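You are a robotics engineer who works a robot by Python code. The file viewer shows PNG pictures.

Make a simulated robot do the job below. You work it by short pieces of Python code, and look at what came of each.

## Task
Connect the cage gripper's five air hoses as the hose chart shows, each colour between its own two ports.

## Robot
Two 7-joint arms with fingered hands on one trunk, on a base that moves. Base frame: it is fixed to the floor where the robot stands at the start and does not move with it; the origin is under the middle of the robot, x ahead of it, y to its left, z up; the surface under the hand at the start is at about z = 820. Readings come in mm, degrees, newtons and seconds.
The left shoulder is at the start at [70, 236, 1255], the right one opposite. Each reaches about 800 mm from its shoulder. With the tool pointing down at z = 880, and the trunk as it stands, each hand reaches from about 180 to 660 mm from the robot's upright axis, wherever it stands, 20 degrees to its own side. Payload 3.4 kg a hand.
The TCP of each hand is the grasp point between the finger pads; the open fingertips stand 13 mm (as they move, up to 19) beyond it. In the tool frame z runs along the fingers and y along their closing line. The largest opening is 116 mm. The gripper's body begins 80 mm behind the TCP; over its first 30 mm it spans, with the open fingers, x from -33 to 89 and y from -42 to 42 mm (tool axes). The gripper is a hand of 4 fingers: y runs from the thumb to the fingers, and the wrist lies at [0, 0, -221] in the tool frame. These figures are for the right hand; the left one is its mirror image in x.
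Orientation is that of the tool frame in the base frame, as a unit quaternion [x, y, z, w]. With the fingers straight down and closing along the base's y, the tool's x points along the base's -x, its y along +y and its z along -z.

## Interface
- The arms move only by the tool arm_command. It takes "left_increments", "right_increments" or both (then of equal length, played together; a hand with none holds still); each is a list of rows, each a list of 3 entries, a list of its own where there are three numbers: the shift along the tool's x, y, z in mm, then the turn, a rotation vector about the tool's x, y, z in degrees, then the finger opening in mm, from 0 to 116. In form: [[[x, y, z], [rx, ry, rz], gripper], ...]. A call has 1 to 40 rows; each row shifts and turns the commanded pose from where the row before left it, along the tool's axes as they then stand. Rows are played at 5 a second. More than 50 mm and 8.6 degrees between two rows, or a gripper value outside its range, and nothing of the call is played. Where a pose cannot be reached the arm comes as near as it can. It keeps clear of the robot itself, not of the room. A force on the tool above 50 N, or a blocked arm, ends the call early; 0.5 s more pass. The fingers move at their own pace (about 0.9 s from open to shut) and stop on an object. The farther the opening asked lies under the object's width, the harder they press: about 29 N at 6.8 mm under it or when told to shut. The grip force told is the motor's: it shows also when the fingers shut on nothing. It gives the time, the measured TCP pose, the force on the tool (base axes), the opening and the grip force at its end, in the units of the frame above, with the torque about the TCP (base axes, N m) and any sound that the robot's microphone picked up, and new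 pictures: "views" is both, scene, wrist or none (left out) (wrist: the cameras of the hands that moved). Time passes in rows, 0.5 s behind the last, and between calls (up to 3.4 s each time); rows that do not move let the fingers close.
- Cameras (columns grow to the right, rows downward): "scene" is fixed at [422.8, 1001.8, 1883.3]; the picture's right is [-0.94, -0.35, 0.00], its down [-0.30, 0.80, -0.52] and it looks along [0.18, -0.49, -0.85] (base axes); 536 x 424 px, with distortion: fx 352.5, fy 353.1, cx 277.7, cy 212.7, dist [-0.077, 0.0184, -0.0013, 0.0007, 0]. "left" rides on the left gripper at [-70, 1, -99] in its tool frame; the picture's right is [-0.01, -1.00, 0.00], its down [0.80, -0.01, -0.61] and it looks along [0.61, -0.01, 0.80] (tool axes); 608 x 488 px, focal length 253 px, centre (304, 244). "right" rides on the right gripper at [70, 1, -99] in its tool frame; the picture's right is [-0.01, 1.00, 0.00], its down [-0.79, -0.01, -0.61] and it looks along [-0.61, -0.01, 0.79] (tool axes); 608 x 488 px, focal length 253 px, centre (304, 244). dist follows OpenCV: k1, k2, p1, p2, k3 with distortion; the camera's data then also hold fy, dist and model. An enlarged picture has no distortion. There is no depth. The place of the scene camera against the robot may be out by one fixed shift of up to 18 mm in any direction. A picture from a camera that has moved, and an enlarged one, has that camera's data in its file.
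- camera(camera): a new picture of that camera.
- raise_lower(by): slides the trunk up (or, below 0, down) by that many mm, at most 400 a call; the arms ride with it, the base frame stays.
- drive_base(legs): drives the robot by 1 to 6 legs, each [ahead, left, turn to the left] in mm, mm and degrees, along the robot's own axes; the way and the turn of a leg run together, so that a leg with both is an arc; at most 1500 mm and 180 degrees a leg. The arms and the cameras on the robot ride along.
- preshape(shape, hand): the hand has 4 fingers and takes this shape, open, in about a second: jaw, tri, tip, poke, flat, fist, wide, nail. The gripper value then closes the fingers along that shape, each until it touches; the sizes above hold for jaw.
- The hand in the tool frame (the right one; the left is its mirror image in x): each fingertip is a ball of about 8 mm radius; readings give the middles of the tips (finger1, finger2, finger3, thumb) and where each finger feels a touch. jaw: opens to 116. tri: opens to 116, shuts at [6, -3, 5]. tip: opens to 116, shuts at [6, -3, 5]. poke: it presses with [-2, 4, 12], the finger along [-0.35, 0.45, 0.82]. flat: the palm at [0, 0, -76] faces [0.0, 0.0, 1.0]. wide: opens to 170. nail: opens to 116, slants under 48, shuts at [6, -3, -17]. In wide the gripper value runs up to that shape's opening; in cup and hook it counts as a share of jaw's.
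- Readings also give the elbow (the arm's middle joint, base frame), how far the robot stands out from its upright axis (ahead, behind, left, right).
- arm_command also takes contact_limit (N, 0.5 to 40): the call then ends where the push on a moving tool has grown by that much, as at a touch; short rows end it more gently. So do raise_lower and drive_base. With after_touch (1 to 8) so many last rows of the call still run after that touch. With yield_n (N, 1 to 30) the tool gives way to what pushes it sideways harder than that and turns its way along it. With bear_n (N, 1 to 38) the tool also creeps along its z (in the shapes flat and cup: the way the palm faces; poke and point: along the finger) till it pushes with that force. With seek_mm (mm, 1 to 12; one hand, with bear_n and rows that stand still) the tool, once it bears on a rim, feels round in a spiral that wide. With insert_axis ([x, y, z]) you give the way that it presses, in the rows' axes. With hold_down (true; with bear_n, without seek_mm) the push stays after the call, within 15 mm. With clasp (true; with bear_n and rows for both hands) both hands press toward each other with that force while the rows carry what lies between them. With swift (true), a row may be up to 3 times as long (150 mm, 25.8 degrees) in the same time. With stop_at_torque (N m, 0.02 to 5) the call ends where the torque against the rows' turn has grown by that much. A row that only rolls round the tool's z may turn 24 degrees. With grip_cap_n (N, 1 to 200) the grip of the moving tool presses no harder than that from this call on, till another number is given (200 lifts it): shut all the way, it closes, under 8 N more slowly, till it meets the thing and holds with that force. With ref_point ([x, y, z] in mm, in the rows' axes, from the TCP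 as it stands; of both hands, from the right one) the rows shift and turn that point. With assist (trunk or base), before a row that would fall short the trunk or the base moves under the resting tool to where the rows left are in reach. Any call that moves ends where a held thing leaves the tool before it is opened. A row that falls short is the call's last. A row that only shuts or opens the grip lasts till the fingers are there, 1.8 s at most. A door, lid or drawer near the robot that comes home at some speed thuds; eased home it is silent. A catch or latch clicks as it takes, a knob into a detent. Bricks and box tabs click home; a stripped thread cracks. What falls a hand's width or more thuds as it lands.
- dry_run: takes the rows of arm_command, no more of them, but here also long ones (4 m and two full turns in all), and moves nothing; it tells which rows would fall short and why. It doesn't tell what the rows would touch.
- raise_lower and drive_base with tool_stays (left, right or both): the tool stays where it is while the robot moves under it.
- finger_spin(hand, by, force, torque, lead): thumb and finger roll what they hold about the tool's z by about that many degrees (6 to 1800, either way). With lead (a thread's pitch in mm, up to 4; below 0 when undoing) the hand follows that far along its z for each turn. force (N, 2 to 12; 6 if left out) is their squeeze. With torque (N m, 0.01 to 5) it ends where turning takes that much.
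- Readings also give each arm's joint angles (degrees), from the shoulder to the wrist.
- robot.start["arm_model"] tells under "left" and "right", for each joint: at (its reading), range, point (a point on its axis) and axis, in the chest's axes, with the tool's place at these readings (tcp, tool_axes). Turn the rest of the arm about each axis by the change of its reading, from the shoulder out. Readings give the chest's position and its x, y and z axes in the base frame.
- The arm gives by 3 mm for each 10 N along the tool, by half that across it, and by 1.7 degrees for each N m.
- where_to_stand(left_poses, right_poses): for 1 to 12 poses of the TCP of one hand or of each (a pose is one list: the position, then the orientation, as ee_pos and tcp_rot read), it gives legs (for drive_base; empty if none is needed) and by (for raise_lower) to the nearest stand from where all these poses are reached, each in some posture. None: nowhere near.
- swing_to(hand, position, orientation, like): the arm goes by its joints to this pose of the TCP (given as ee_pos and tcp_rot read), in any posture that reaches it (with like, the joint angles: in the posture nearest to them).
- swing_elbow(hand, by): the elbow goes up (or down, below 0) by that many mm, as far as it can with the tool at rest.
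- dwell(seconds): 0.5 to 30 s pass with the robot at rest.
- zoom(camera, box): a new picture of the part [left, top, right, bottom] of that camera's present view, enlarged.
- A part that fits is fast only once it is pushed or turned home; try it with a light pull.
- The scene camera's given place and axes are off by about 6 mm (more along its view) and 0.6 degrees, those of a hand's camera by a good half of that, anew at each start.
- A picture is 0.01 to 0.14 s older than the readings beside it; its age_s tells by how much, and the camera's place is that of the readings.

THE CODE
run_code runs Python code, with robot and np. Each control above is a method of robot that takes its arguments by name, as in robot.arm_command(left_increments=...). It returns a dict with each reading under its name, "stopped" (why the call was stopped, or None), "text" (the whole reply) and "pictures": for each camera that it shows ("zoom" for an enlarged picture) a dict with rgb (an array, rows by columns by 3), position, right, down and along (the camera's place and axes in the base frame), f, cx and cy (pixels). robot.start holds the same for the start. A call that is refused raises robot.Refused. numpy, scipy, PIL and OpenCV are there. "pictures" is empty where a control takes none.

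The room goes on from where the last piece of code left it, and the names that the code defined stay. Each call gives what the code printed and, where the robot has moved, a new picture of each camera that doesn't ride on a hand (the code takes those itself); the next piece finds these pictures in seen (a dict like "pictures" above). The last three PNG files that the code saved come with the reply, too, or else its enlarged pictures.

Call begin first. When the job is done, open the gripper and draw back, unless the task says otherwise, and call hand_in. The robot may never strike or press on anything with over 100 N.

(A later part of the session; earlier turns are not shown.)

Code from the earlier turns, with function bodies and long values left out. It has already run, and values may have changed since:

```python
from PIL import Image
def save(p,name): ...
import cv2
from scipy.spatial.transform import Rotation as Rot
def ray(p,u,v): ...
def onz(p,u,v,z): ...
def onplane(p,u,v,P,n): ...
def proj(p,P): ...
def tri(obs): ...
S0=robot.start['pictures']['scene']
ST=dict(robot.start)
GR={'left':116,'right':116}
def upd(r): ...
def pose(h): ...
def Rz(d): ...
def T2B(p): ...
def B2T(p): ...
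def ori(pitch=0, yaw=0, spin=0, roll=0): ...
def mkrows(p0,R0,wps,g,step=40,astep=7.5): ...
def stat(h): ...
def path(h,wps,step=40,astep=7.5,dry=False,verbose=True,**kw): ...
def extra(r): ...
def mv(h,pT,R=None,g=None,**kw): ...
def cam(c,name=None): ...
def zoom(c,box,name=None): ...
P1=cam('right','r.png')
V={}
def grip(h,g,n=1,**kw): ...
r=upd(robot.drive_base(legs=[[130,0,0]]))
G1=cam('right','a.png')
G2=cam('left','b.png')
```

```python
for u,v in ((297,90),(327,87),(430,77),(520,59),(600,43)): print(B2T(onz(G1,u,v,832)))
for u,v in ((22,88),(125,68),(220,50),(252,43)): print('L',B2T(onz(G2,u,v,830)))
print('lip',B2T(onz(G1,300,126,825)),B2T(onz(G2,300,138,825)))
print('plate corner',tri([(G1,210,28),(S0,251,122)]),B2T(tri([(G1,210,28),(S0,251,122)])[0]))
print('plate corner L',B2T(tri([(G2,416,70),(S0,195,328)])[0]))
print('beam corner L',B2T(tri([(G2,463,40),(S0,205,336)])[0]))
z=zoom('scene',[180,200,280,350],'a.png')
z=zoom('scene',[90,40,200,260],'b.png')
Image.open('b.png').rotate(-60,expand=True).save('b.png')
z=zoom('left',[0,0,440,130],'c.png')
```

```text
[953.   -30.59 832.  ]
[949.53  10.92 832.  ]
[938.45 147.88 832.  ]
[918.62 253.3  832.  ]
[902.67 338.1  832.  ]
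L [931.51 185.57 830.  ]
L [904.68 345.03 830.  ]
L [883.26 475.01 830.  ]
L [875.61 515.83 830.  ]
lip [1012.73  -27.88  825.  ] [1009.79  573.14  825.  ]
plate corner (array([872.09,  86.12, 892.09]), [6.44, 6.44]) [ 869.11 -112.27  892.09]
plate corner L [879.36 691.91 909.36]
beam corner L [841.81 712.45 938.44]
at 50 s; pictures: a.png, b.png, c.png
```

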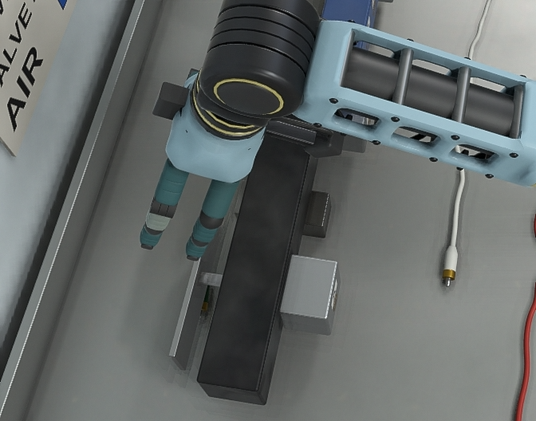

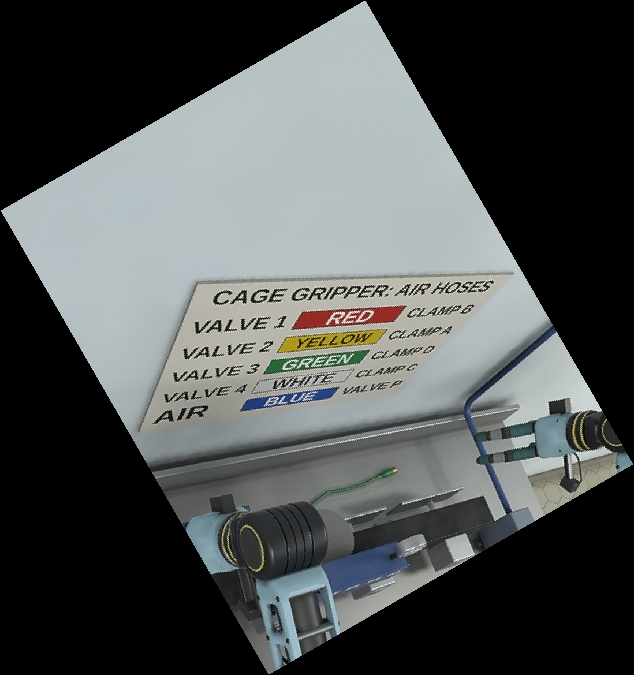

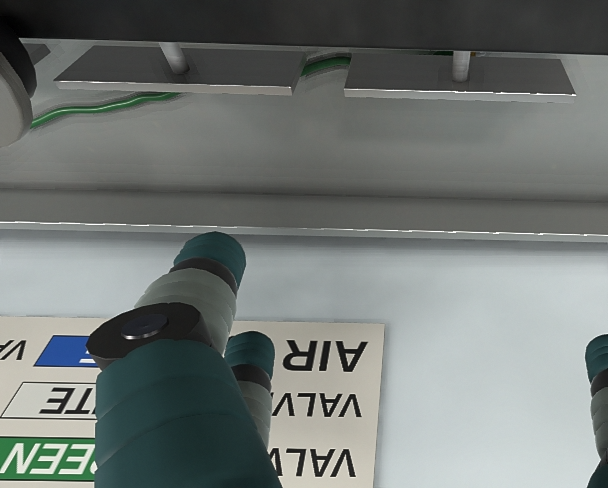

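```python
mv('left',[560,620,1120],ori(15,spin=180))
mv('right',[560,0,1120],ori(15))
PB={}
for k,v in {'AIR':[712.9,-207.9,879],'D':[713.8,-17.8,880],'C':[716.8,189.3,880],'B':[720,396.4,880],'A':[723,603,880],'P':[727,205,960],'4':[727.7,249.2,960],'3':[728.4,293.4,960],'2':[729,337.6,960],'1':[729.7,381.8,960]}.items(): PB[k]=T2B(v)
TH=np.radians(12.2)
for k in PB: print(k,B2T(PB[k]))
def ringfit(p,uv,rad):
    hsv=cv2.cvtColor(p['rgb'],cv2.COLOR_RGB2HSV)
    m=((hsv[...,0]>10)&(hsv[...,0]<32)&(hsv[...,1]>90)&(hsv[...,2]>40)).astype(np.uint8)
    cs,hi=cv2.findContours(m,cv2.RETR_CCOMP,cv2.CHAIN_APPROX_NONE)
    best=None
    for i,c in enumerate(cs):
        if len(c)<30 or hi[0][i][3]<0: continue   # inner hole of ring
        e=cv2.fitEllipse(c); d=np.hypot(e[0][0]-uv[0],e[0][1]-uv[1])
        co=cs[hi[0][i][3]]; eo=cv2.fitEllipse(co)
        fill=cv2.contourArea(co)/(np.pi*eo[1][0]*eo[1][1]/4)
        if d<rad and abs(fill-1)<0.03 and (best is None or d<best[0]): best=(d,e,eo)
    return best
def seeport(h,k,full=None,name=None):
    if full is None: full=cam(h)
    u,v=proj(full,PB[k])
    if not(15<u<593 and 15<v<473) or (PB[k]-full['position'])@full['along']<0: return None
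    x0=int(np.clip(u-50,0,608-101)); y0=int(np.clip(v-40,0,488-81))
    z=zoom(h,[x0,y0,x0+101,y0+81],name)
    dist=np.linalg.norm(PB[k]-z['position'])
    b=ringfit(z,proj(z,PB[k]),z['f']*15/dist)
    if b is None: return None
    return dict(h=h,k=k,p={kk:vv for kk,vv in z.items() if kk!='rgb'},uv=np.array(b[1][0]),e=b[1],eo=b[2],pose=pose(h))
mv('right',[600,280,960],ori(25))
full=cam('right','a.png')
for k in PB:
    o=seeport('right',k,full,'b.png' if k=='3' else None)
    if o: print(k,o['uv'],proj(o['p'],PB[k]),o['e'][1],o['eo'])
```

```text
left T [ 556.73  619.95 1117.1 ] gap 115.8 gf 0.0 F_T [-0.34  0.28 -0.6 ] tq [-0.02 -0.01  0.06] j [ 39.  91. -26. 121. -90.  88. 121.] stop None t 52.5
   err [-3.27 -0.05 -2.9 ] ang 0.43
   > left joints allow a turn about the tool's z of: [290.0, -50.0]
right T [ 557.64   -0.25 1120.  ] gap 115.7 gf 0.1 F_T [-0.4  -0.42 -0.2 ] tq [-0.01  0.    0.01] j [ 98.  70. -83. 128.  88. -91. -32.] stop None t 54.9
   err [-2.36 -0.25  0.  ] ang 0.57
   > right joints allow a turn about the tool's z of: [200.0, -140.0]
AIR [ 715.73 -197.93  879.  ]
D [713.98  -7.83 880.  ]
C [714.09 199.29 880.  ]
B [714.4  406.41 880.  ]
A [714.51 613.04 880.  ]
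P [724.07 215.13 960.  ]
4 [724.15 259.34 960.  ]
3 [724.23 303.54 960.  ]
2 [724.22 347.75 960.  ]
1 [724.3  391.95 960.  ]
right T [598.5  279.13 960.5 ] gap 115.7 gf 0.0 F_T [-0.39  0.08  0.2 ] tq [0.02 0.03 0.01] j [ 82.  12. -99.  99.  56. -82.   3.] stop None t 57.2
   err [-1.5  -0.87  0.5 ] ang 0.46
   > right joints allow a turn about the tool's z of: [210.0, -180.0]
D [176.79 229.39] [180.21 241.02] (45.239559173583984, 79.75831604003906) ((177.42520141601562, 230.597412109375), (70.46849822998047, 125.4782485961914), 61.0232048034668)
C [307.84 234.08] [306.25 243.51] (53.897865295410156, 67.49668884277344) ((307.92724609375, 235.3141326904297), (84.62255859375, 105.60443878173828), 70.4343032836914)
B [307.95 238.8 ] [302.77 246.5 ] (52.137855529785156, 70.40367126464844) ((307.7104187011719, 240.01820373535156), (81.99211120605469, 110.08092498779297), 114.1244125366211)
P [306.03 231.86] [304.72 243.08] (69.64747619628906, 79.19562530517578) ((306.0954284667969, 232.98471069335938), (107.64540100097656, 121.9393310546875), 47.89306640625)
4 [303.19 231.86] [302.98 242.76] (72.98587036132812, 76.06903076171875) ((303.1730041503906, 233.03375244140625), (112.11170959472656, 116.37413787841797), 47.601318359375)
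3 [300.58 231.9 ] [301.75 242.43] (72.66746520996094, 76.43882751464844) ((300.6748352050781, 233.08802795410156), (111.76602935791016, 117.22445678710938), 132.15408325195312)
2 [304.71 231.95] [306.99 241.94] (69.56376647949219, 79.88157653808594) ((304.5768127441406, 233.09567260742188), (107.11556243896484, 122.90731048583984), 131.6866455078125)
at 57 s; pictures: scene, a.png, b.png
```

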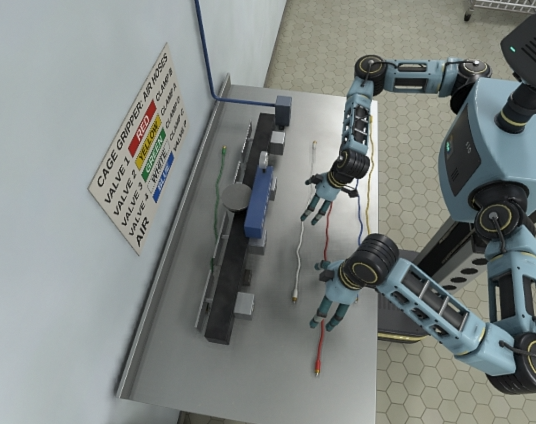

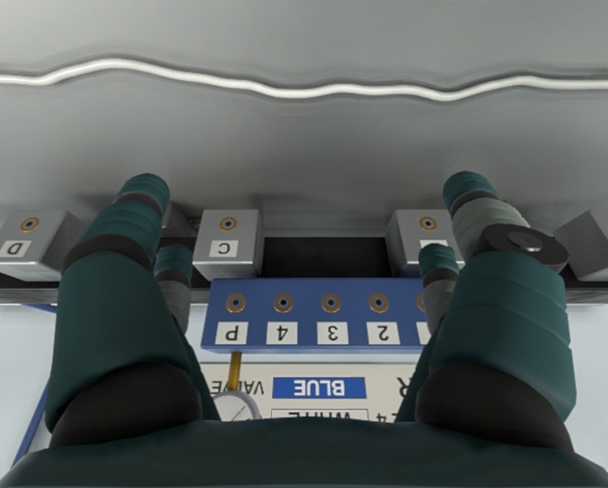

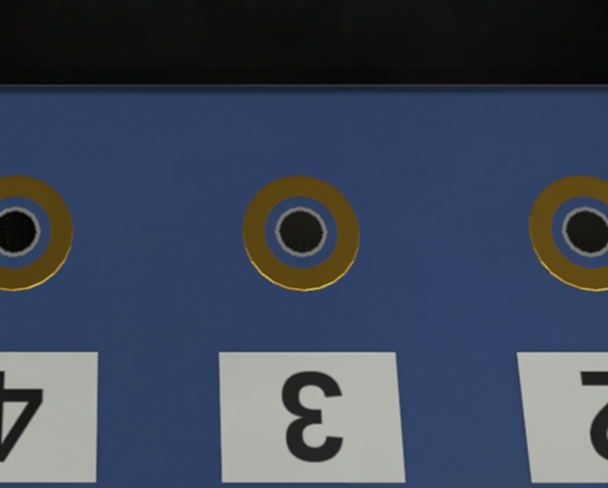

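```python
OBS=[];VID=[0]
def collect(h):
    full=cam(h); got=[]
    VID[0]+=1
    for k in PB:
        o=seeport(h,k,full)
        if o: o['vid']=VID[0]; OBS.append(o); got.append(k)
    print(h,B2T(pose(h)[0]),ST['stopped'],got)
collect('right')
mv('left',[480,720,1100],ori(10,spin=180),verbose=False)
for p,R in (([600,430,950],ori(20,yaw=25)),([590,300,950],ori(45)),([610,250,930],ori(5,yaw=-35)),([600,120,950],ori(20,yaw=40)),([630,80,920],ori(0)),([600,50,950],ori(20,roll=20)),([600,-30,950],ori(20,yaw=-40)),([620,-110,930],ori(10)),([590,-150,950],ori(25,yaw=30))):
    mv('right',p,R,verbose=False); collect('right')
mv('right',[480,-150,1050],ori(10))
```

```text
right [598.5  279.13 960.5 ] None ['D', 'C', 'B', 'P', '4', '3', '2']
right [595.77 431.65 947.5 ] None ['B', 'A']
right [593.95 300.67 950.8 ] None ['C', 'B', 'P', '4', '3', '2', '1']
right [611.68 249.68 930.7 ] None ['C', 'P']
right [597.58 118.7  951.7 ] None ['D', 'C', 'B', 'P', '4', '3', '2', '1']
right [630.37  81.53 920.1 ] None []
right [601.39  48.3  949.6 ] None ['D', 'C', 'B', '2']
right [598.   -29.85 951.5 ] None ['AIR', 'D']
right [ 619.49 -111.22  928.7 ] None ['AIR']
right [ 590.52 -148.65  947.8 ] None ['AIR', 'D']
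right T [ 480.36 -149.49 1051.5 ] gap 115.8 gf 0.0 F_T [-0.75 -0.15 -0.6 ] tq [-0.01  0.02  0.  ] j [ 77. 106. -76. 133.  89. -80. -61.] stop None t 77.9
   err [0.36 0.51 1.5 ] ang 0.47
   > right joints allow a turn about the tool's z of: [230.0, -110.0]
at 78 s; pictures: scene, 159_zoom.png, 160_zoom.png, 161_zoom.png
```

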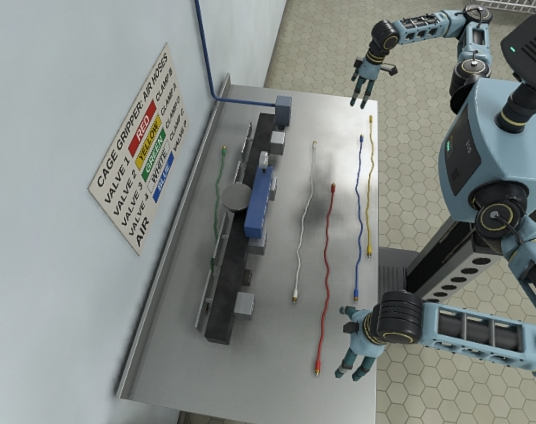

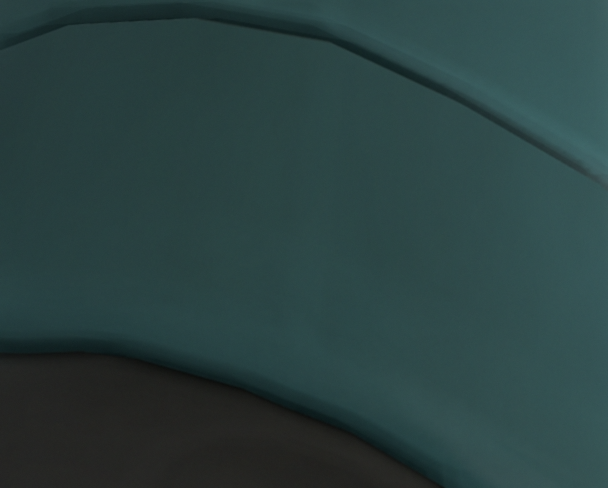

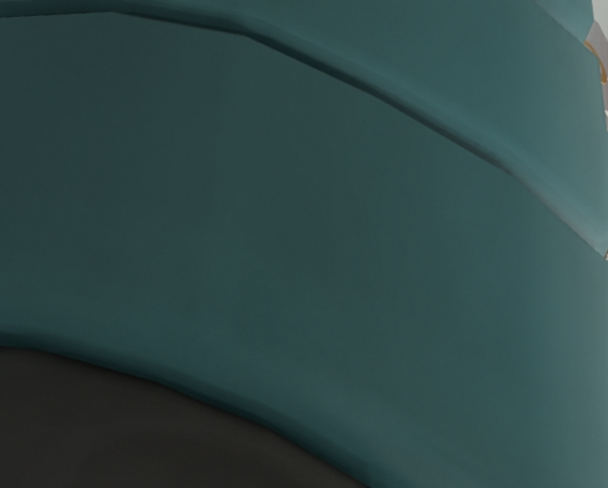

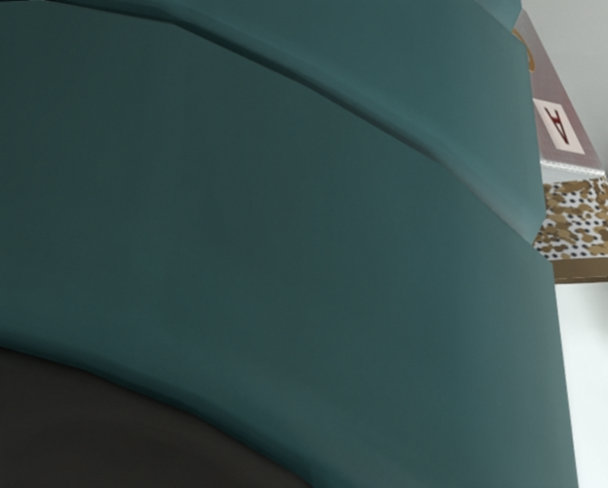

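```python
for p,R in (([600,620,960],ori(25,spin=180,yaw=-30)),([620,520,930],ori(5,spin=180)),([600,480,950],ori(20,spin=180,yaw=35)),([590,330,950],ori(45,spin=180)),([610,380,930],ori(5,spin=180,yaw=-45)),([600,280,950],ori(20,spin=180,roll=-20)),([610,180,950],ori(15,spin=180,yaw=-25)),([610,250,950],ori(15,spin=180,yaw=20))):
    mv('left',p,R,verbose=False); collect('left')
mv('left',[500,620,1050],ori(10,spin=180))
print(len(OBS))
```

```text
left [598.66 620.09 960.4 ] None ['B', 'A', '1']
left [618.62 521.24 930.5 ] None ['A', '2']
left [601.11 480.01 950.4 ] None ['A']
left [593.46 356.13 950.5 ] None ['B', 'A', '3', '2', '1']
left [612.14 379.1  930.7 ] None ['C', '3', '2']
left [600.43 279.53 947.1 ] None ['D', 'C', 'P', '4', '3', '2']
left [608.3  181.55 949.6 ] None ['D', 'C', 'P']
left [610.01 248.6  951.3 ] None ['C', 'B', 'P', '4', '3', '2', '1']
left T [ 500.06  621.15 1048.5 ] gap 115.8 gf 0.1 F_T [ 1.   -0.11 -0.6 ] tq [-0.01 -0.01  0.01] j [ 26. 106. -30. 129. -86.  70. 121.] stop None t 97.6
   err [ 0.06  1.15 -1.5 ] ang 0.26
   > left joints allow a turn about the tool's z of: [290.0, -50.0]
65
at 98 s; pictures: scene, 233_zoom.png, 234_zoom.png, 235_zoom.png
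```

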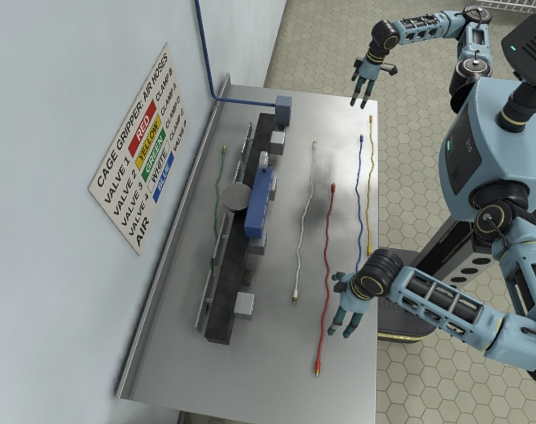

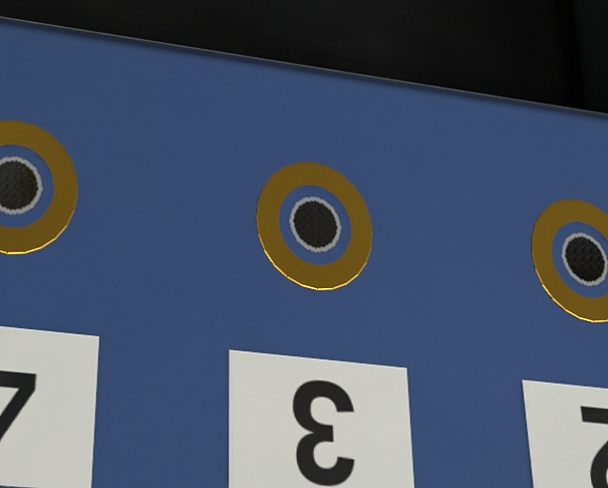

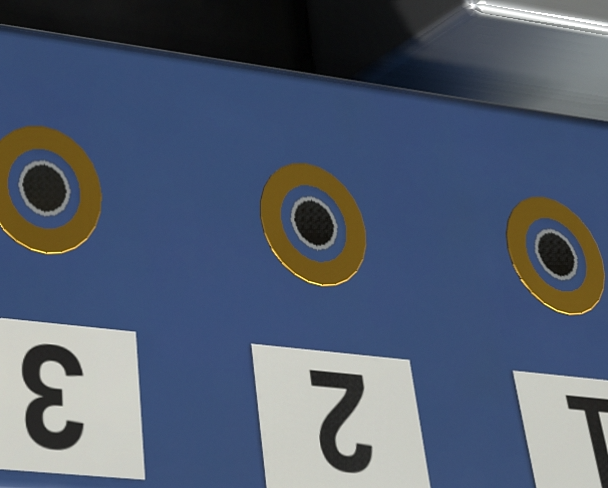

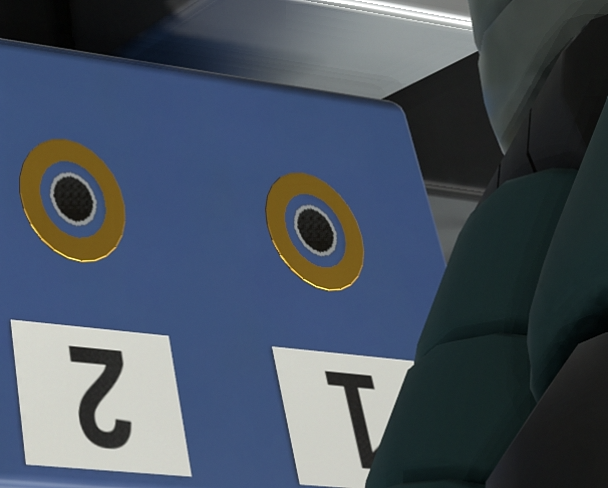

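```python
from scipy.optimize import least_squares
KS=list(PB)
def corr(p,x):
    Rc=np.array([p['right'],p['down'],p['along']]).T
    q=dict(p); q['position']=np.array(p['position'])+Rc@x[:3]
    R2=Rc@Rot.from_rotvec(np.radians(x[3:6])).as_matrix()
    q['right'],q['down'],q['along']=R2[:,0],R2[:,1],R2[:,2]
    return q
vids=sorted({o['vid'] for o in OBS})
def res(x,sp=0.35,sa=0.1):
    P=x[:30].reshape(10,3); C={'right':x[30:36],'left':x[36:42]}; Vv=x[42:].reshape(-1,6)
    out=[]
    for o in OBS:
        q=corr(corr(o['p'],C[o['h']]),Vv[vids.index(o['vid'])])
        out+=list((proj(q,P[KS.index(o['k'])])-o['uv'])/0.7)
    out+=list((Vv/np.array([sp]*3+[sa]*3)).ravel())
    for h in C: out+=list(C[h]/np.array([3]*3+[.4]*3))
    return np.array(out)
x0=np.concatenate([np.array([PB[k] for k in KS]).ravel(),np.zeros(12+6*len(vids))])
sol=least_squares(res,x0,loss='soft_l1')
x=sol.x
cov=np.linalg.inv(sol.jac.T@sol.jac); sd=np.sqrt(np.diag(cov))
for i,k in enumerate(KS): print(k,B2T(x[3*i:3*i+3]),sd[3*i:3*i+3])
print(x[30:36],sd[30:36]);print(x[36:42],sd[36:42])
print(np.round(x[42:].reshape(-1,6),2))
print('rms',np.sqrt(np.mean(sol.fun[:2*len(OBS)]**2))*.7)
```

```text
AIR [ 720.61 -196.93  875.1 ] [0.75 0.56 0.96]
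D [720.17  -8.32 875.43] [0.52 0.52 0.86]
C [719.96 199.64 875.45] [0.41 0.49 0.72]
B [720.01 407.41 875.35] [0.54 0.51 0.72]
A [719.95 614.97 875.26] [0.63 0.6  0.76]
P [729.99 215.64 955.37] [0.42 0.49 0.73]
4 [730.02 259.61 955.34] [0.44 0.48 0.72]
3 [730.07 303.59 955.31] [0.45 0.48 0.71]
2 [730.04 347.56 955.3 ] [0.48 0.47 0.71]
1 [729.95 391.48 955.28] [0.54 0.52 0.72]
[-0.3   1.23  7.13  0.29  0.08 -0.12] [0.53 0.68 0.5  0.1  0.08 0.07]
[-3.98  1.59  6.57 -0.01 -0.19 -0.18] [0.58 0.62 0.6  0.1  0.08 0.07]
[[ 0.09  0.13  0.19 -0.04  0.   -0.03]
 [-0.1  -0.08  0.2   0.07 -0.11 -0.05]
 [-0.06  0.1  -0.09 -0.03 -0.02 -0.02]
 [ 0.14  0.25 -0.12 -0.1   0.05 -0.  ]
 [-0.08 -0.9  -0.24  0.09 -0.01  0.07]
 [-0.05 -0.03  0.1   0.05  0.03  0.04]
 [ 0.05  0.01  0.01 -0.    0.03 -0.  ]
 [-0.07 -0.18 -0.01  0.06 -0.02  0.02]
 [ 0.07  0.2  -0.01 -0.08  0.04 -0.02]
 [ 0.2   0.14  0.09 -0.02  0.15  0.06]
 [ 0.03 -0.61 -0.13  0.12  0.01  0.01]
 [-0.08  0.18 -0.   -0.09 -0.04  0.01]
 [-0.16 -0.02 -0.52  0.02  0.01 -0.02]
 [-0.14 -0.16  0.13  0.03 -0.06 -0.02]
 [-0.24  0.07 -0.27 -0.07 -0.04  0.01]
 [-0.01 -0.25  0.13  0.09  0.01 -0.02]
 [ 1.12  0.94  1.17 -0.05  0.   -0.06]]
rms 0.10930824808202866
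at 98 s; pictures: none, as the robot has not moved
```

```python
CAL={'right':x[30:36].copy(),'left':x[36:42].copy()}
for i,k in enumerate(KS): PB[k]=x[3*i:3*i+3].copy()
PT={k:B2T(PB[k]) for k in PB}
def camc(c,name=None): return corr(cam(c,name),CAL[c])
def zoomc(c,box,name=None): return corr(zoom(c,box,name),CAL[c])
def zoomat(c,PT_,w=120,name=None,full=None):
    if full is None: full=camc(c)
    u,v=proj(full,T2B(PT_)); hh=int(round(w*488/608))
    x0=int(np.clip(u-w/2,0,608-w)); y0=int(np.clip(v-hh/2,0,488-hh))
    return zoomc(c,[x0,y0,x0+w,y0+hh],name)
print(B2T(tri([(corr(V['a'],CAL['right']),273,113),(corr(V['b'],CAL['right']),64,114),(corr(P1,CAL['right']),141,147)])[0]))
grip('right',60)
mv('right',[603,-20,900],ori(0,yaw=-90))
F=camc('right','a.png')
Z1=zoomat('right',[603,-75,827],120,'b.png',F)
```

```text
[606.61 -99.71 828.4 ]
right T [601.18 -20.81 899.9 ] gap 59.9 gf 0.0 F_T [ 0.3  -0.99  0.5 ] tq [-0.01  0.01 -0.02] j [ 67.  56. -84.  98.  75. -78.  44.] stop None t 102.3
   err [-1.82 -0.81 -0.1 ] ang 0.31
   > right joints allow a turn about the tool's z of: [130.0, -210.0]
at 102 s; pictures: scene, a.png, b.png
```

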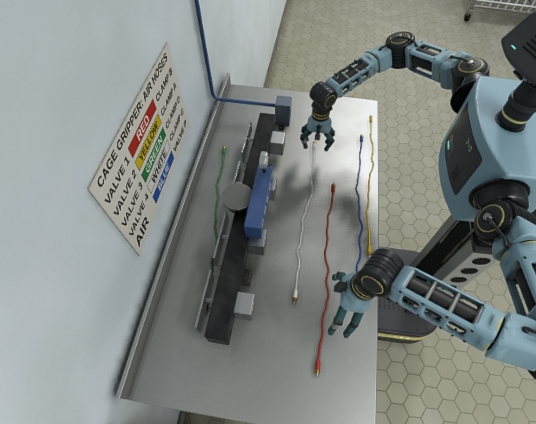

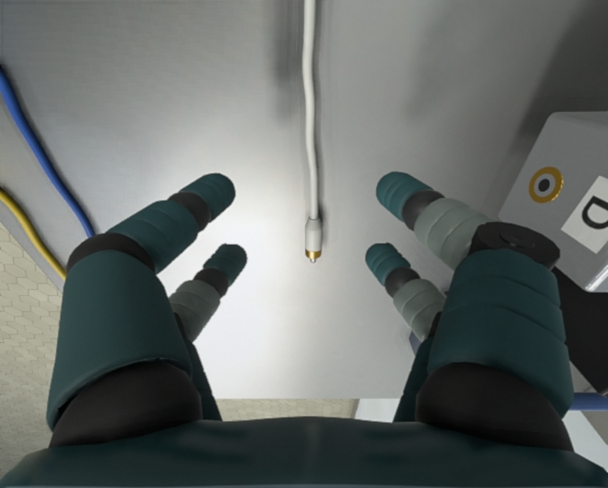

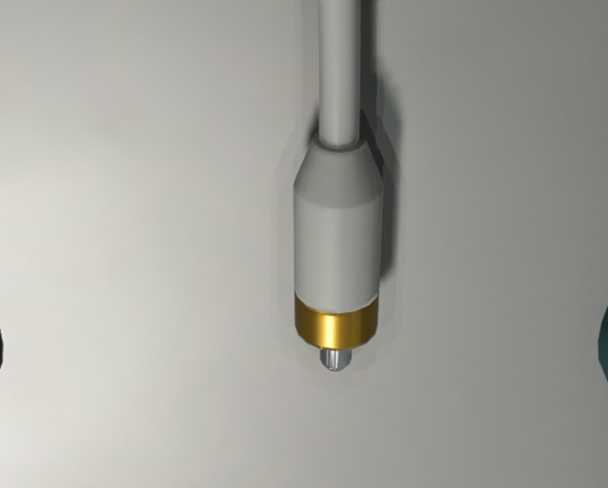

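```python
mv('right',[606,-125,875],ori(0,yaw=-90))
F2=camc('right')
Z2=zoomat('right',[606,-76,827],140,'a.png',F2)
mv('right',[560,-76,875],ori(10,yaw=0))
F3=camc('right','c.png')
Z3=zoomat('right',[606,-76,827],120,'b.png',F3)
```

```text
right T [ 607.97 -123.78  873.5 ] gap 59.9 gf 0.1 F_T [-0.08  1.04  0.8 ] tq [ 0.06 -0.02 -0.01] j [ 65.  64. -86.  89.  79. -71.  27.] stop None t 103.5
   err [ 1.97  1.22 -1.5 ] ang 0.16
   > right joints allow a turn about the tool's z of: [140.0, -200.0]
right T [558.36 -74.99 874.6 ] gap 59.9 gf 0.2 F_T [-0.33  0.38 -0.2 ] tq [-0.   -0.01 -0.01] j [ 65.  74. -92. 113.  64. -62. -43.] stop None t 106.7
   err [-1.64  1.01 -0.4 ] ang 0.17
   > right joints allow a turn about the tool's z of: [210.0, -130.0]
at 107 s; pictures: scene, a.png, c.png, b.png
```

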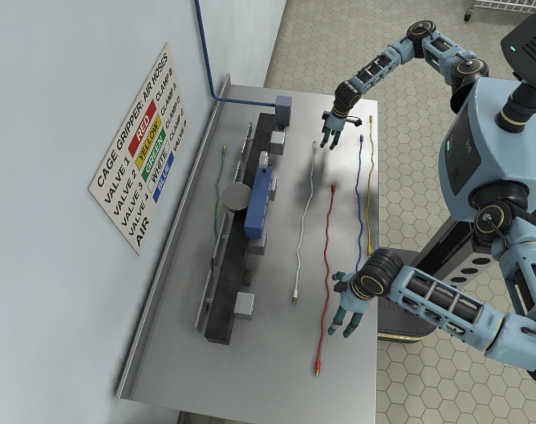

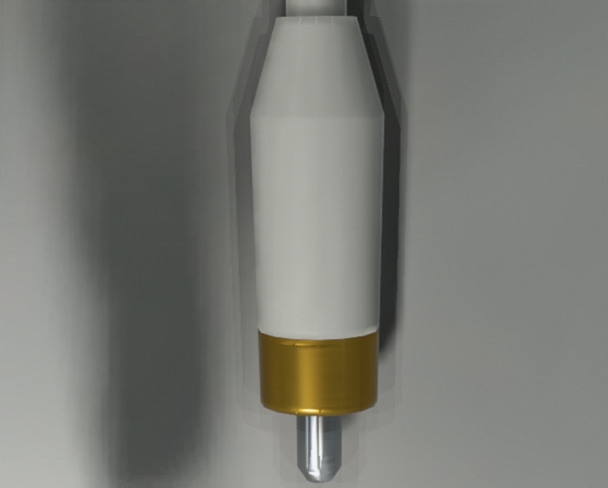

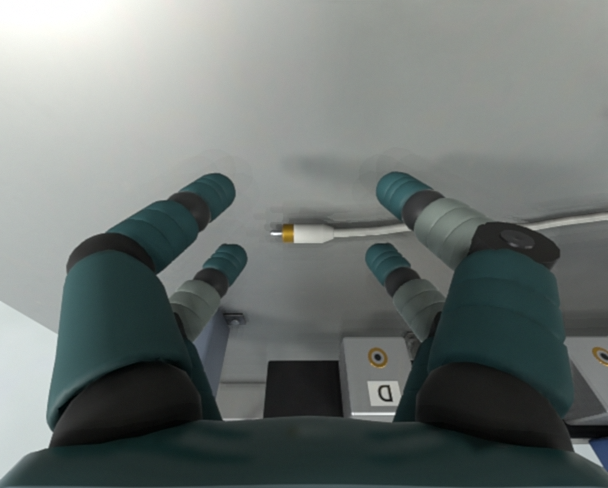

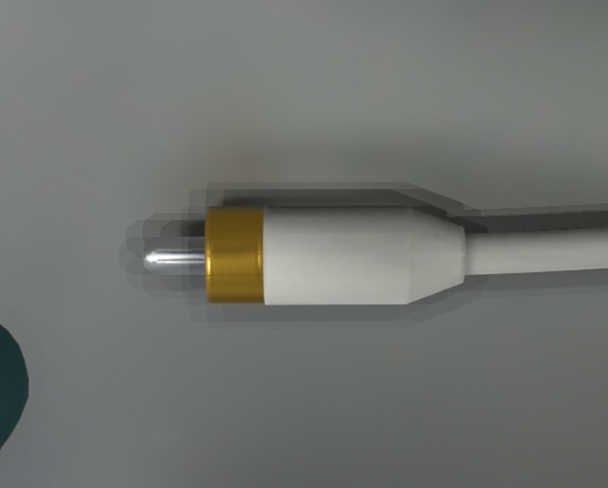

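```python
X,e=tri([(Z2,318.5,481),(Z3,143,258)]);print('tip',B2T(X),e)
X,e=tri([(Z2,317,18),(Z3,465,253)]);print('tail',B2T(X),e)
for nm,(u,v) in dict(tip=(143,258),cf=(206,256),cb=(264,256),be=(408,256),tail=(465,253)).items(): print(nm,B2T(onz(Z3,u,v,827.3)))
print(B2T(onz(Z2,250,118,827.3))-B2T(onz(Z2,385,118,827.3)), B2T(onz(Z2,297,440,827.3))-B2T(onz(Z2,339,440,827.3)),B2T(onz(Z2,286,5,827.3))-B2T(onz(Z2,347,5,827.3)))
o=[o for o in OBS if o['k']=='3'][0]; d=(PB['3']-o['p']['position'])@o['p']['along']-7
print('ring',np.array(o['eo'][1])*d/o['p']['f'],np.array(o['e'][1])*d/o['p']['f'])
```

```text
tip [606.85 -99.95 829.2 ] [0.81, 0.81]
tail [607.01 -54.89 828.02] [1.4, 1.4]
tip [608.41 -99.49 827.3 ]
cf [608.03 -90.43 827.3 ]
cb [608.06 -82.13 827.3 ]
be [608.12 -61.5  827.3 ]
tail [607.54 -53.38 827.3 ]
[-14.03   0.15   0.  ] [-5.11  0.06  0.  ] [-6.03  0.06  0.  ]
ring [17.19 18.03] [11.18 11.76]
at 107 s; pictures: none, as the robot has not moved
```

```python
def settle(h,n=1): return grip(h,GR[h],n)
def mvp(h,pT,R,tol=0.5,it=4,verbose=True,**kw):
    for i in range(it):
        r=mv(h,pT,R,verbose=False,**kw)
        if r['stopped']: print('STOPPED',r['stopped']); break
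        if 'out of reach' in r['text']: extra(r)
        settle(h)
        p,Rm=pose(h); e=B2T(p)-np.array(pT); a=np.degrees((Rm.inv()*R).magnitude())
        if np.linalg.norm(e)<tol*1.5 and a<0.4: break
    if verbose:
        stat(h); p,Rm=pose(h); print('   err',B2T(p)-np.array(pT),round(np.degrees((Rm.inv()*R).magnitude()),2),'iters',i+1)
    return r
def rel(h,dT,step=40,**kw):
    p,R=pose(h); return mv(h,B2T(p)+np.array(dT,float),R,step=step,**kw)
grip('right',36)
mv('right',[607,-52,875],ori(0,yaw=-90),verbose=False)
mvp('right',[607,-52,850],ori(0,yaw=-90))
r=rel('right',[0,0,-20],step=2,contact_limit=3)
print(r['right_fingertips'])
F=camc('right','a.png')
```

```text
right T [606.97 -51.74 850.6 ] gap 34.4 gf 0.1 F_T [-0.21  0.45 -0.4 ] tq [ 0.05 -0.   -0.03] j [ 64.  56. -87.  91.  74. -72.  38.] stop None t 113.0
   err [-0.03  0.26  0.6 ] 0.26 iters 2
right T [607.84 -51.52 833.4 ] gap 34.5 gf 0.0 F_T [-0.23 -1.08  1.3 ] tq [ 0.02 -0.01  0.01] j [ 62.  55. -87.  89.  73. -70.  38.] stop stopped in row 10 (right hand): the force on the tool changed by as much as was asked; the commanded pose now lies on the row's line, as far along as the tool got t 115.6
   err [0.87 0.22 2.8 ] ang 0.0
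   > right_touch: [[20.5, 27.9, 14.0], -, -, [19.7, -28.2, 13.9]]
   > right joints allow a turn about the tool's z of: [140.0, -210.0]
   > stopped in row 10 (right hand): the force on the tool changed by as much as was asked; the commanded pose now lies on the row's line, as far along as the tool got
[[19.0, 26.4, 4.7], [-18.5, 25.0, 5.2], [-20.0, -25.7, 4.8], [18.4, -26.6, 5.3]]
at 116 s; pictures: scene, a.png
```

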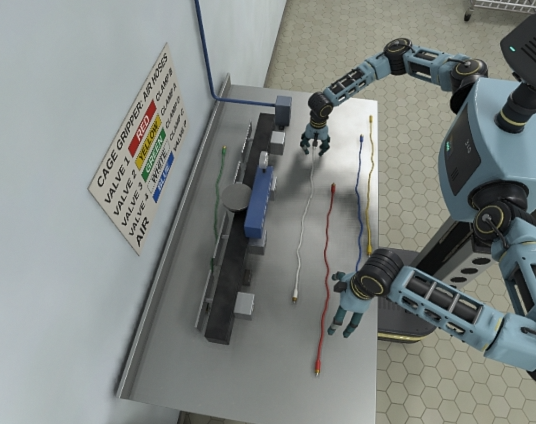

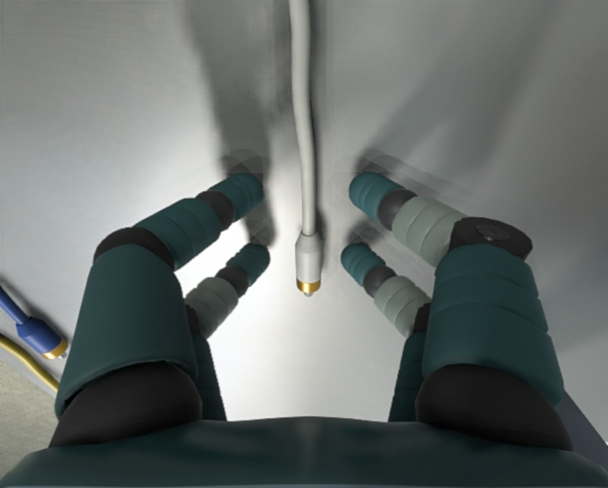

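```python
r=grip('right',18); r=grip('right',0,2); stat('right'); extra(r); print(r['right_fingertips'])
camc('right','a.png')
r=rel('right',[0,0,40],step=8); print(r['right_fingertips'])
F=camc('right','b.png')
p,R=pose('right')
Z=zoomat('right',B2T(p+R.apply([-20,0,5])),140,'c.png',F)
```

```text
right T [605.51 -52.34 835.5 ] gap 0.0 gf 20.7 F_T [-0.42 -0.52  3.7 ] tq [0.08 0.07 0.  ] j [ 62.  55. -87.  89.  74. -70.  38.] stop None t 117.8
   > left_mean force: [0.21, -0.2, -0.06]
   > right_mean force: [0.19, -0.18, 2.96]
   > right_touch: [[20.2, 9.9, 16.2], [-19.4, 6.7, 6.1], [-19.6, -6.8, 5.8], [19.7, -8.3, 15.6]]
   > right joints allow a turn about the tool's z of: [140.0, -210.0]
[[18.9, 9.3, 7.0], [-18.8, 14.3, 5.3], [-19.6, -13.7, 4.6], [18.2, -8.4, 6.5]]
right T [606.32 -50.98 874.9 ] gap 0.0 gf 29.2 F_T [-0.2  -0.47 -0.6 ] tq [ 0.    0.   -0.04] j [ 65.  58. -85.  94.  75. -75.  38.] stop None t 119.4
   err [ 0.81  1.36 -0.6 ] ang 0.16
   > right_touch: [-, [-18.3, 7.4, 5.0], [-18.6, -6.4, 5.6], -]
   > right joints allow a turn about the tool's z of: [130.0, -210.0]
[[18.9, 7.6, 4.8], [-19.2, 11.1, 5.9], [-19.0, -9.6, 4.0], [19.3, -6.8, 5.6]]
at 119 s; pictures: scene, a.png, b.png, c.png
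```

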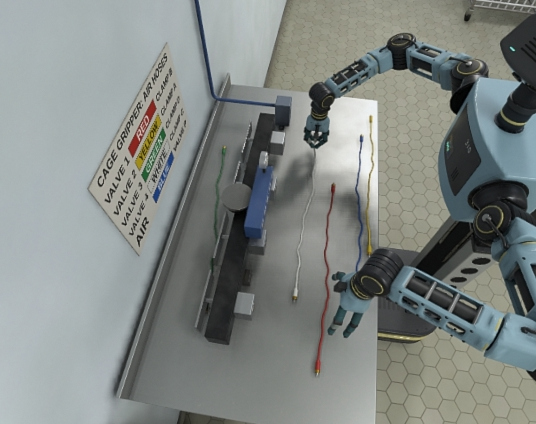

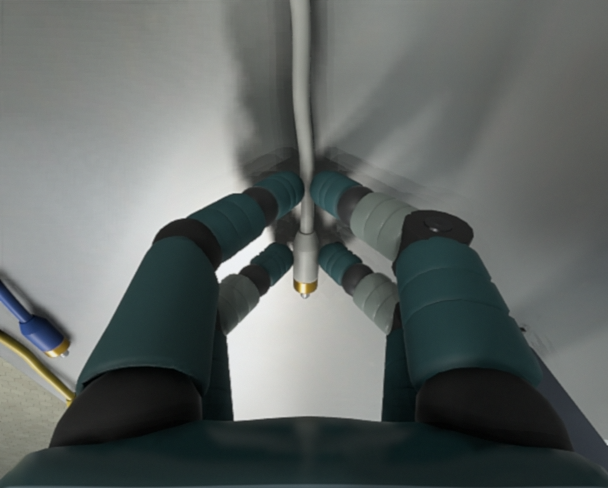

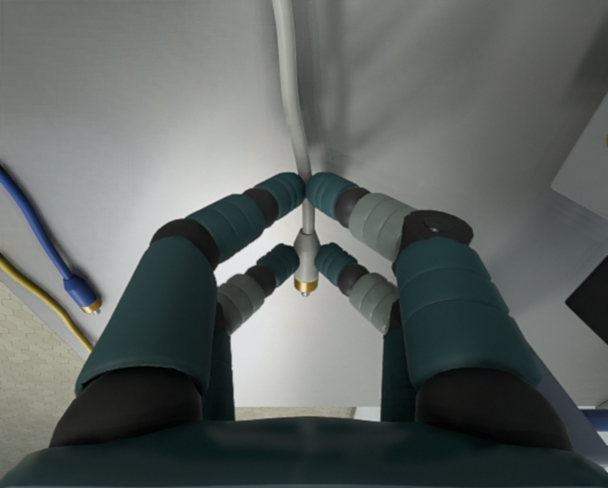

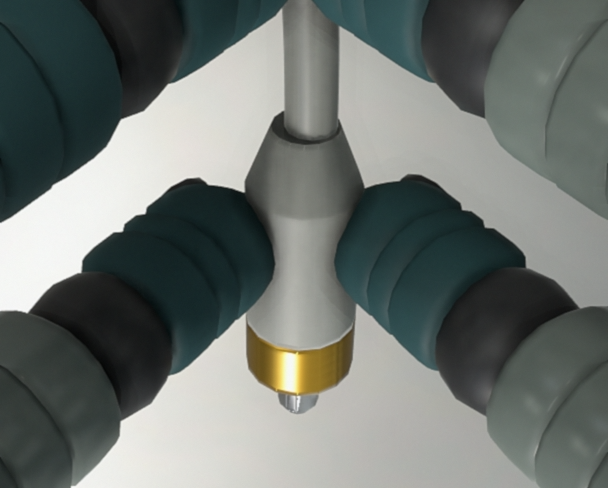

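```python
path('right',[(T2B([607,-20,930]),ori(0,yaw=-70)),(T2B([620,120,930]),ori(0,yaw=-10)),(T2B([640,199.6,900]),ori(0))],step=20,astep=5)
mvp('right',[645,199.6,881],ori(0))
mv('left',[590,480,960],ori(15,spin=180,yaw=-50))
mv('left',[595,400,890],ori(30,spin=180,yaw=-68))
FL=camc('left','a.png'); FR=camc('right','b.png')
```

```text
right T [640.29 197.96 897.8 ] gap 0.0 gf 4.8 F_T [-0.08  0.12 -0.5 ] tq [-0.   -0.02 -0.03] j [ 73.  17. -90.  74.  75. -81. -31.] stop None t 125.2
   err [ 0.29 -1.64 -2.2 ] ang 0.37
   > right_touch: [-, [-18.9, 7.3, 7.8], [-18.9, -6.0, 6.4], -]
   > right joints allow a turn about the tool's z of: [210.0, -140.0]
right T [644.6  199.89 880.  ] gap 0.0 gf 5.2 F_T [ 0.01 -0.41 -1.3 ] tq [-0.06 -0.02 -0.03] j [ 71.  16. -90.  71.  74. -79. -33.] stop None t 130.0
   err [-0.4   0.29 -1.  ] 0.26 iters 4
left T [589.77 480.52 958.3 ] gap 115.8 gf 0.1 F_T [ 0.21 -0.45  0.3 ] tq [ 0.01 -0.    0.  ] j [  34.   56.  -38.  113. -113.   87.   80.] stop None t 132.0
   err [-0.23  0.52 -1.7 ] ang 0.27
   > right_touch: [-, [-17.8, 7.7, 8.2], [-19.3, -6.1, 7.3], -]
   > left joints allow a turn about the tool's z of: [250.0, -110.0]
left T [596.29 399.   892.5 ] gap 115.8 gf 0.0 F_T [ 0.78 -0.17 -0.1 ] tq [ 0.01 -0.01  0.  ] j [  26.   48.  -41.  106. -112.   67.   57.] stop None t 133.6
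   err [ 1.29 -1.    2.5 ] ang 0.18
   > right_touch: [-, [-18.1, 7.3, 7.4], [-18.6, -6.5, 6.9], -]
   > left joints allow a turn about the tool's z of: [230.0, -150.0]
at 134 s; pictures: scene, a.png, b.png
```

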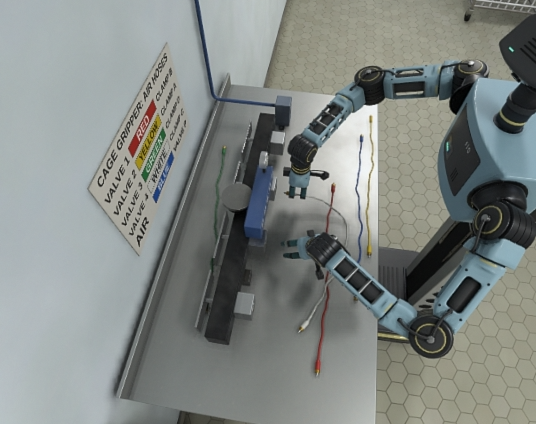

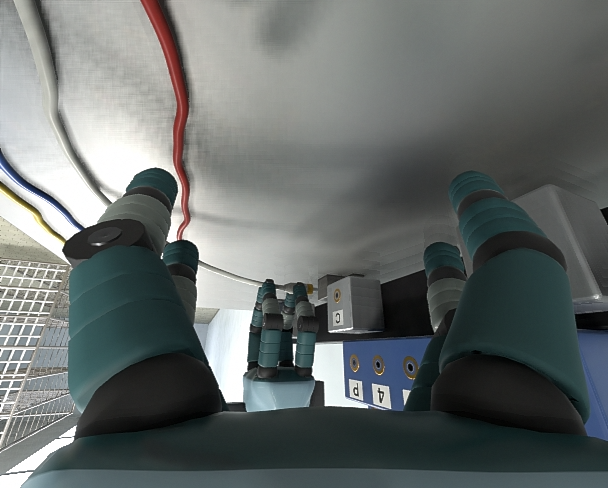

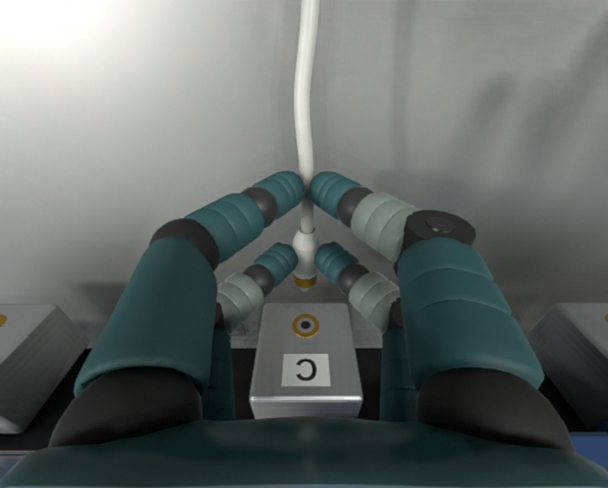

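```python
ZL=zoomat('left',[685,200,873],101,'a.png',FL)
ZR=zoomat('right',[685,200,873],110,'b.png',FR)
print(ST['right_fingertips'],ST['right_grasp_force'])
```

```text
[[19.2, 8.8, 6.9], [-19.0, 12.1, 4.5], [-18.6, -12.1, 3.6], [19.0, -8.5, 6.2]] 4.8
at 134 s; pictures: a.png, b.png
```

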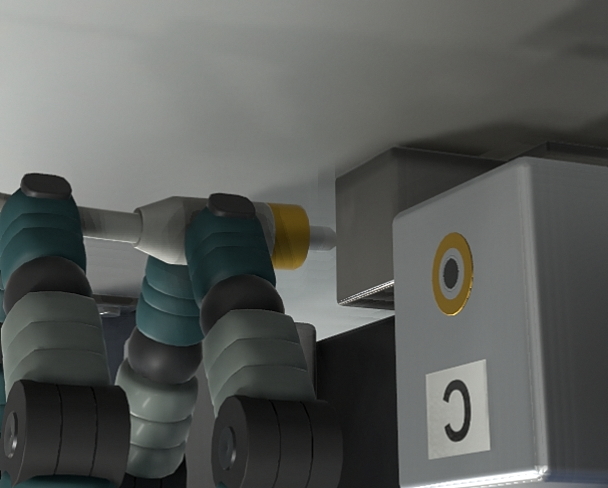

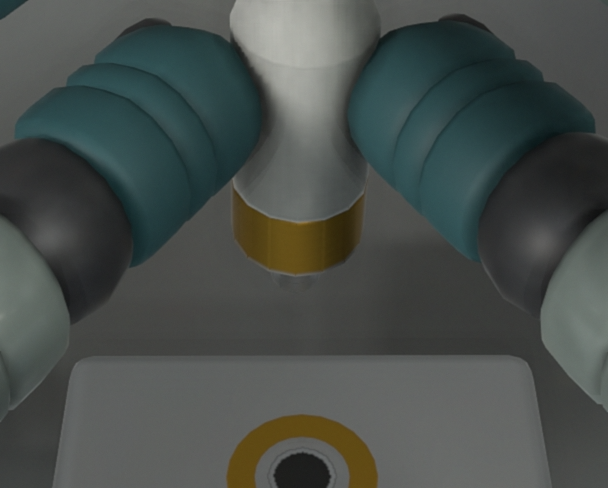

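```python
PROF=[(0,1.2),(2,2.5),(9,2.5),(9,7),(17.3,7),(38,7),(46,4)]
def overlay(p,tipB,axB,name,extra_pts=()):
    im=np.ascontiguousarray(p['rgb'].copy())
    a=np.array(axB)/np.linalg.norm(axB); u=np.cross(a,[0,0,1.]);u/=np.linalg.norm(u);w=np.cross(a,u)
    for s,rr in PROF:
        pts=np.array([proj(p,tipB-a*s+rr*(np.cos(t)*u+np.sin(t)*w)) for t in np.linspace(0,2*np.pi,40)])
        cv2.polylines(im,[np.round(pts*8).astype(np.int32)],False,(255,0,255),1,cv2.LINE_AA,3)
    for q in extra_pts:
        c=proj(p,q); cv2.drawMarker(im,(int(round(c[0])),int(round(c[1]))),(0,255,0),cv2.MARKER_CROSS,10,1)
    Image.fromarray(im).save(name)
tip,e=tri([(ZL,336,239),(ZR,294,288)]);print(B2T(tip),e)
tail,e=tri([(ZL,137,227),(FR,306,233)]);print(B2T(tail),e)
ax=(tip-tail)/np.linalg.norm(tip-tail);print(B2T(ax),np.linalg.norm(tip-tail))
p,R=pose('right');print('tool',R.inv().apply(tip-p),R.inv().apply(tail-p))
overlay(ZL,tip,ax,'a.png',[PB['C']]);overlay(ZR,tip,ax,'b.png',[PB['C']])
```

```text
[692.57 198.68 871.12] [0.76, 0.76]
[647.87 199.61 873.28] [1.3, 1.3]
[ 1.   -0.02 -0.05] 44.755574792404495
tool [-47.99  -1.2    9.58] [-3.3  -0.11  7.33]
at 134 s; pictures: a.png, b.png
```

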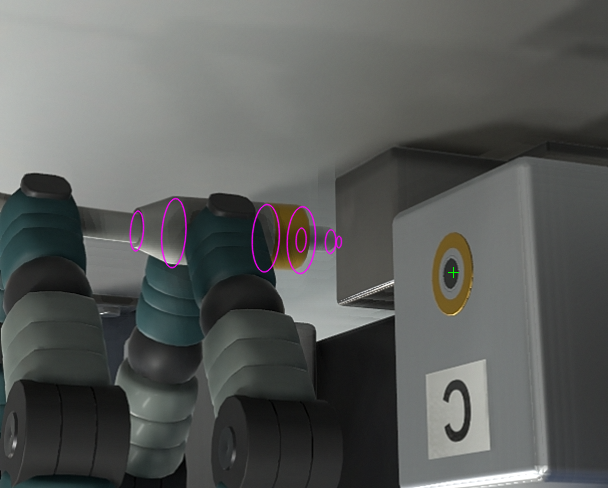

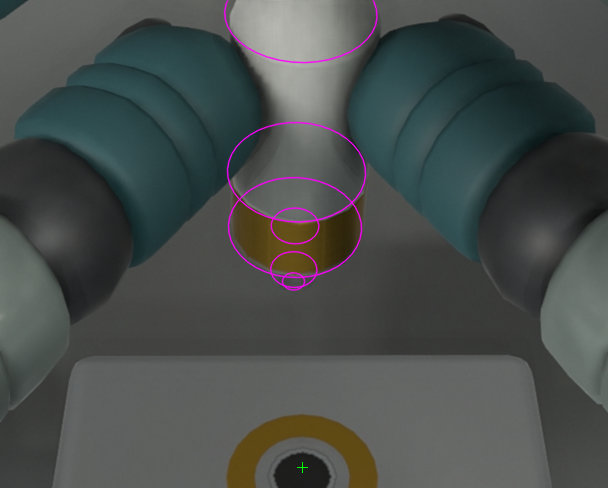

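```python
HOLD={}
def sethold(h,tipB,axB):
    p,R=pose(h); HOLD[h]=(R.inv().apply(tipB-p),R.inv().apply(axB)); print('hold',HOLD[h])
def rot_between(a,b):
    v=np.cross(a,b); s=np.linalg.norm(v)
    return Rot.from_rotvec(v/s*np.arctan2(s,a@b)) if s>1e-9 else Rot.identity()
def tcp_for(h,tipT,axT=(1,0,0),Rn=None):
    if Rn is None: Rn=ori(0,spin=0 if h=='right' else 180)
    t,a=HOLD[h]; axB=T2B(np.array(axT,float)/np.linalg.norm(axT))
    R=rot_between(Rn.apply(a),axB)*Rn
    return np.array(tipT,float)-B2T(R.apply(t)),R
def tipnow(h):
    p,R=pose(h); return B2T(p+R.apply(HOLD[h][0])),B2T(R.apply(HOLD[h][1]))
sethold('right',tip,ax)
pT,R=tcp_for('right',PT['C']+[-5,0,0])
mvp('right',pT,R,step=10)
print(tipnow('right'))
ZL=zoomat('left',PT['C']+[-20,0,0],101,'a.png')
ZR=zoomat('right',PT['C']+[-15,0,0],101,'b.png')
```

```text
hold (array([-47.99,  -1.2 ,   9.58]), array([-1.  , -0.02,  0.05]))
right T [667.53 198.52 882.4 ] gap 0.0 gf 5.3 F_T [-0.66  0.25 -0.7 ] tq [-0.    0.03 -0.01] j [ 72.  14. -90.  67.  72. -78. -36.] stop None t 138.0
   err [ 0.98 -1.15 -0.21] 0.43 iters 4
(array([715.93, 198.22, 875.12]), array([ 1., -0., -0.]))
at 138 s; pictures: scene, a.png, b.png
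```

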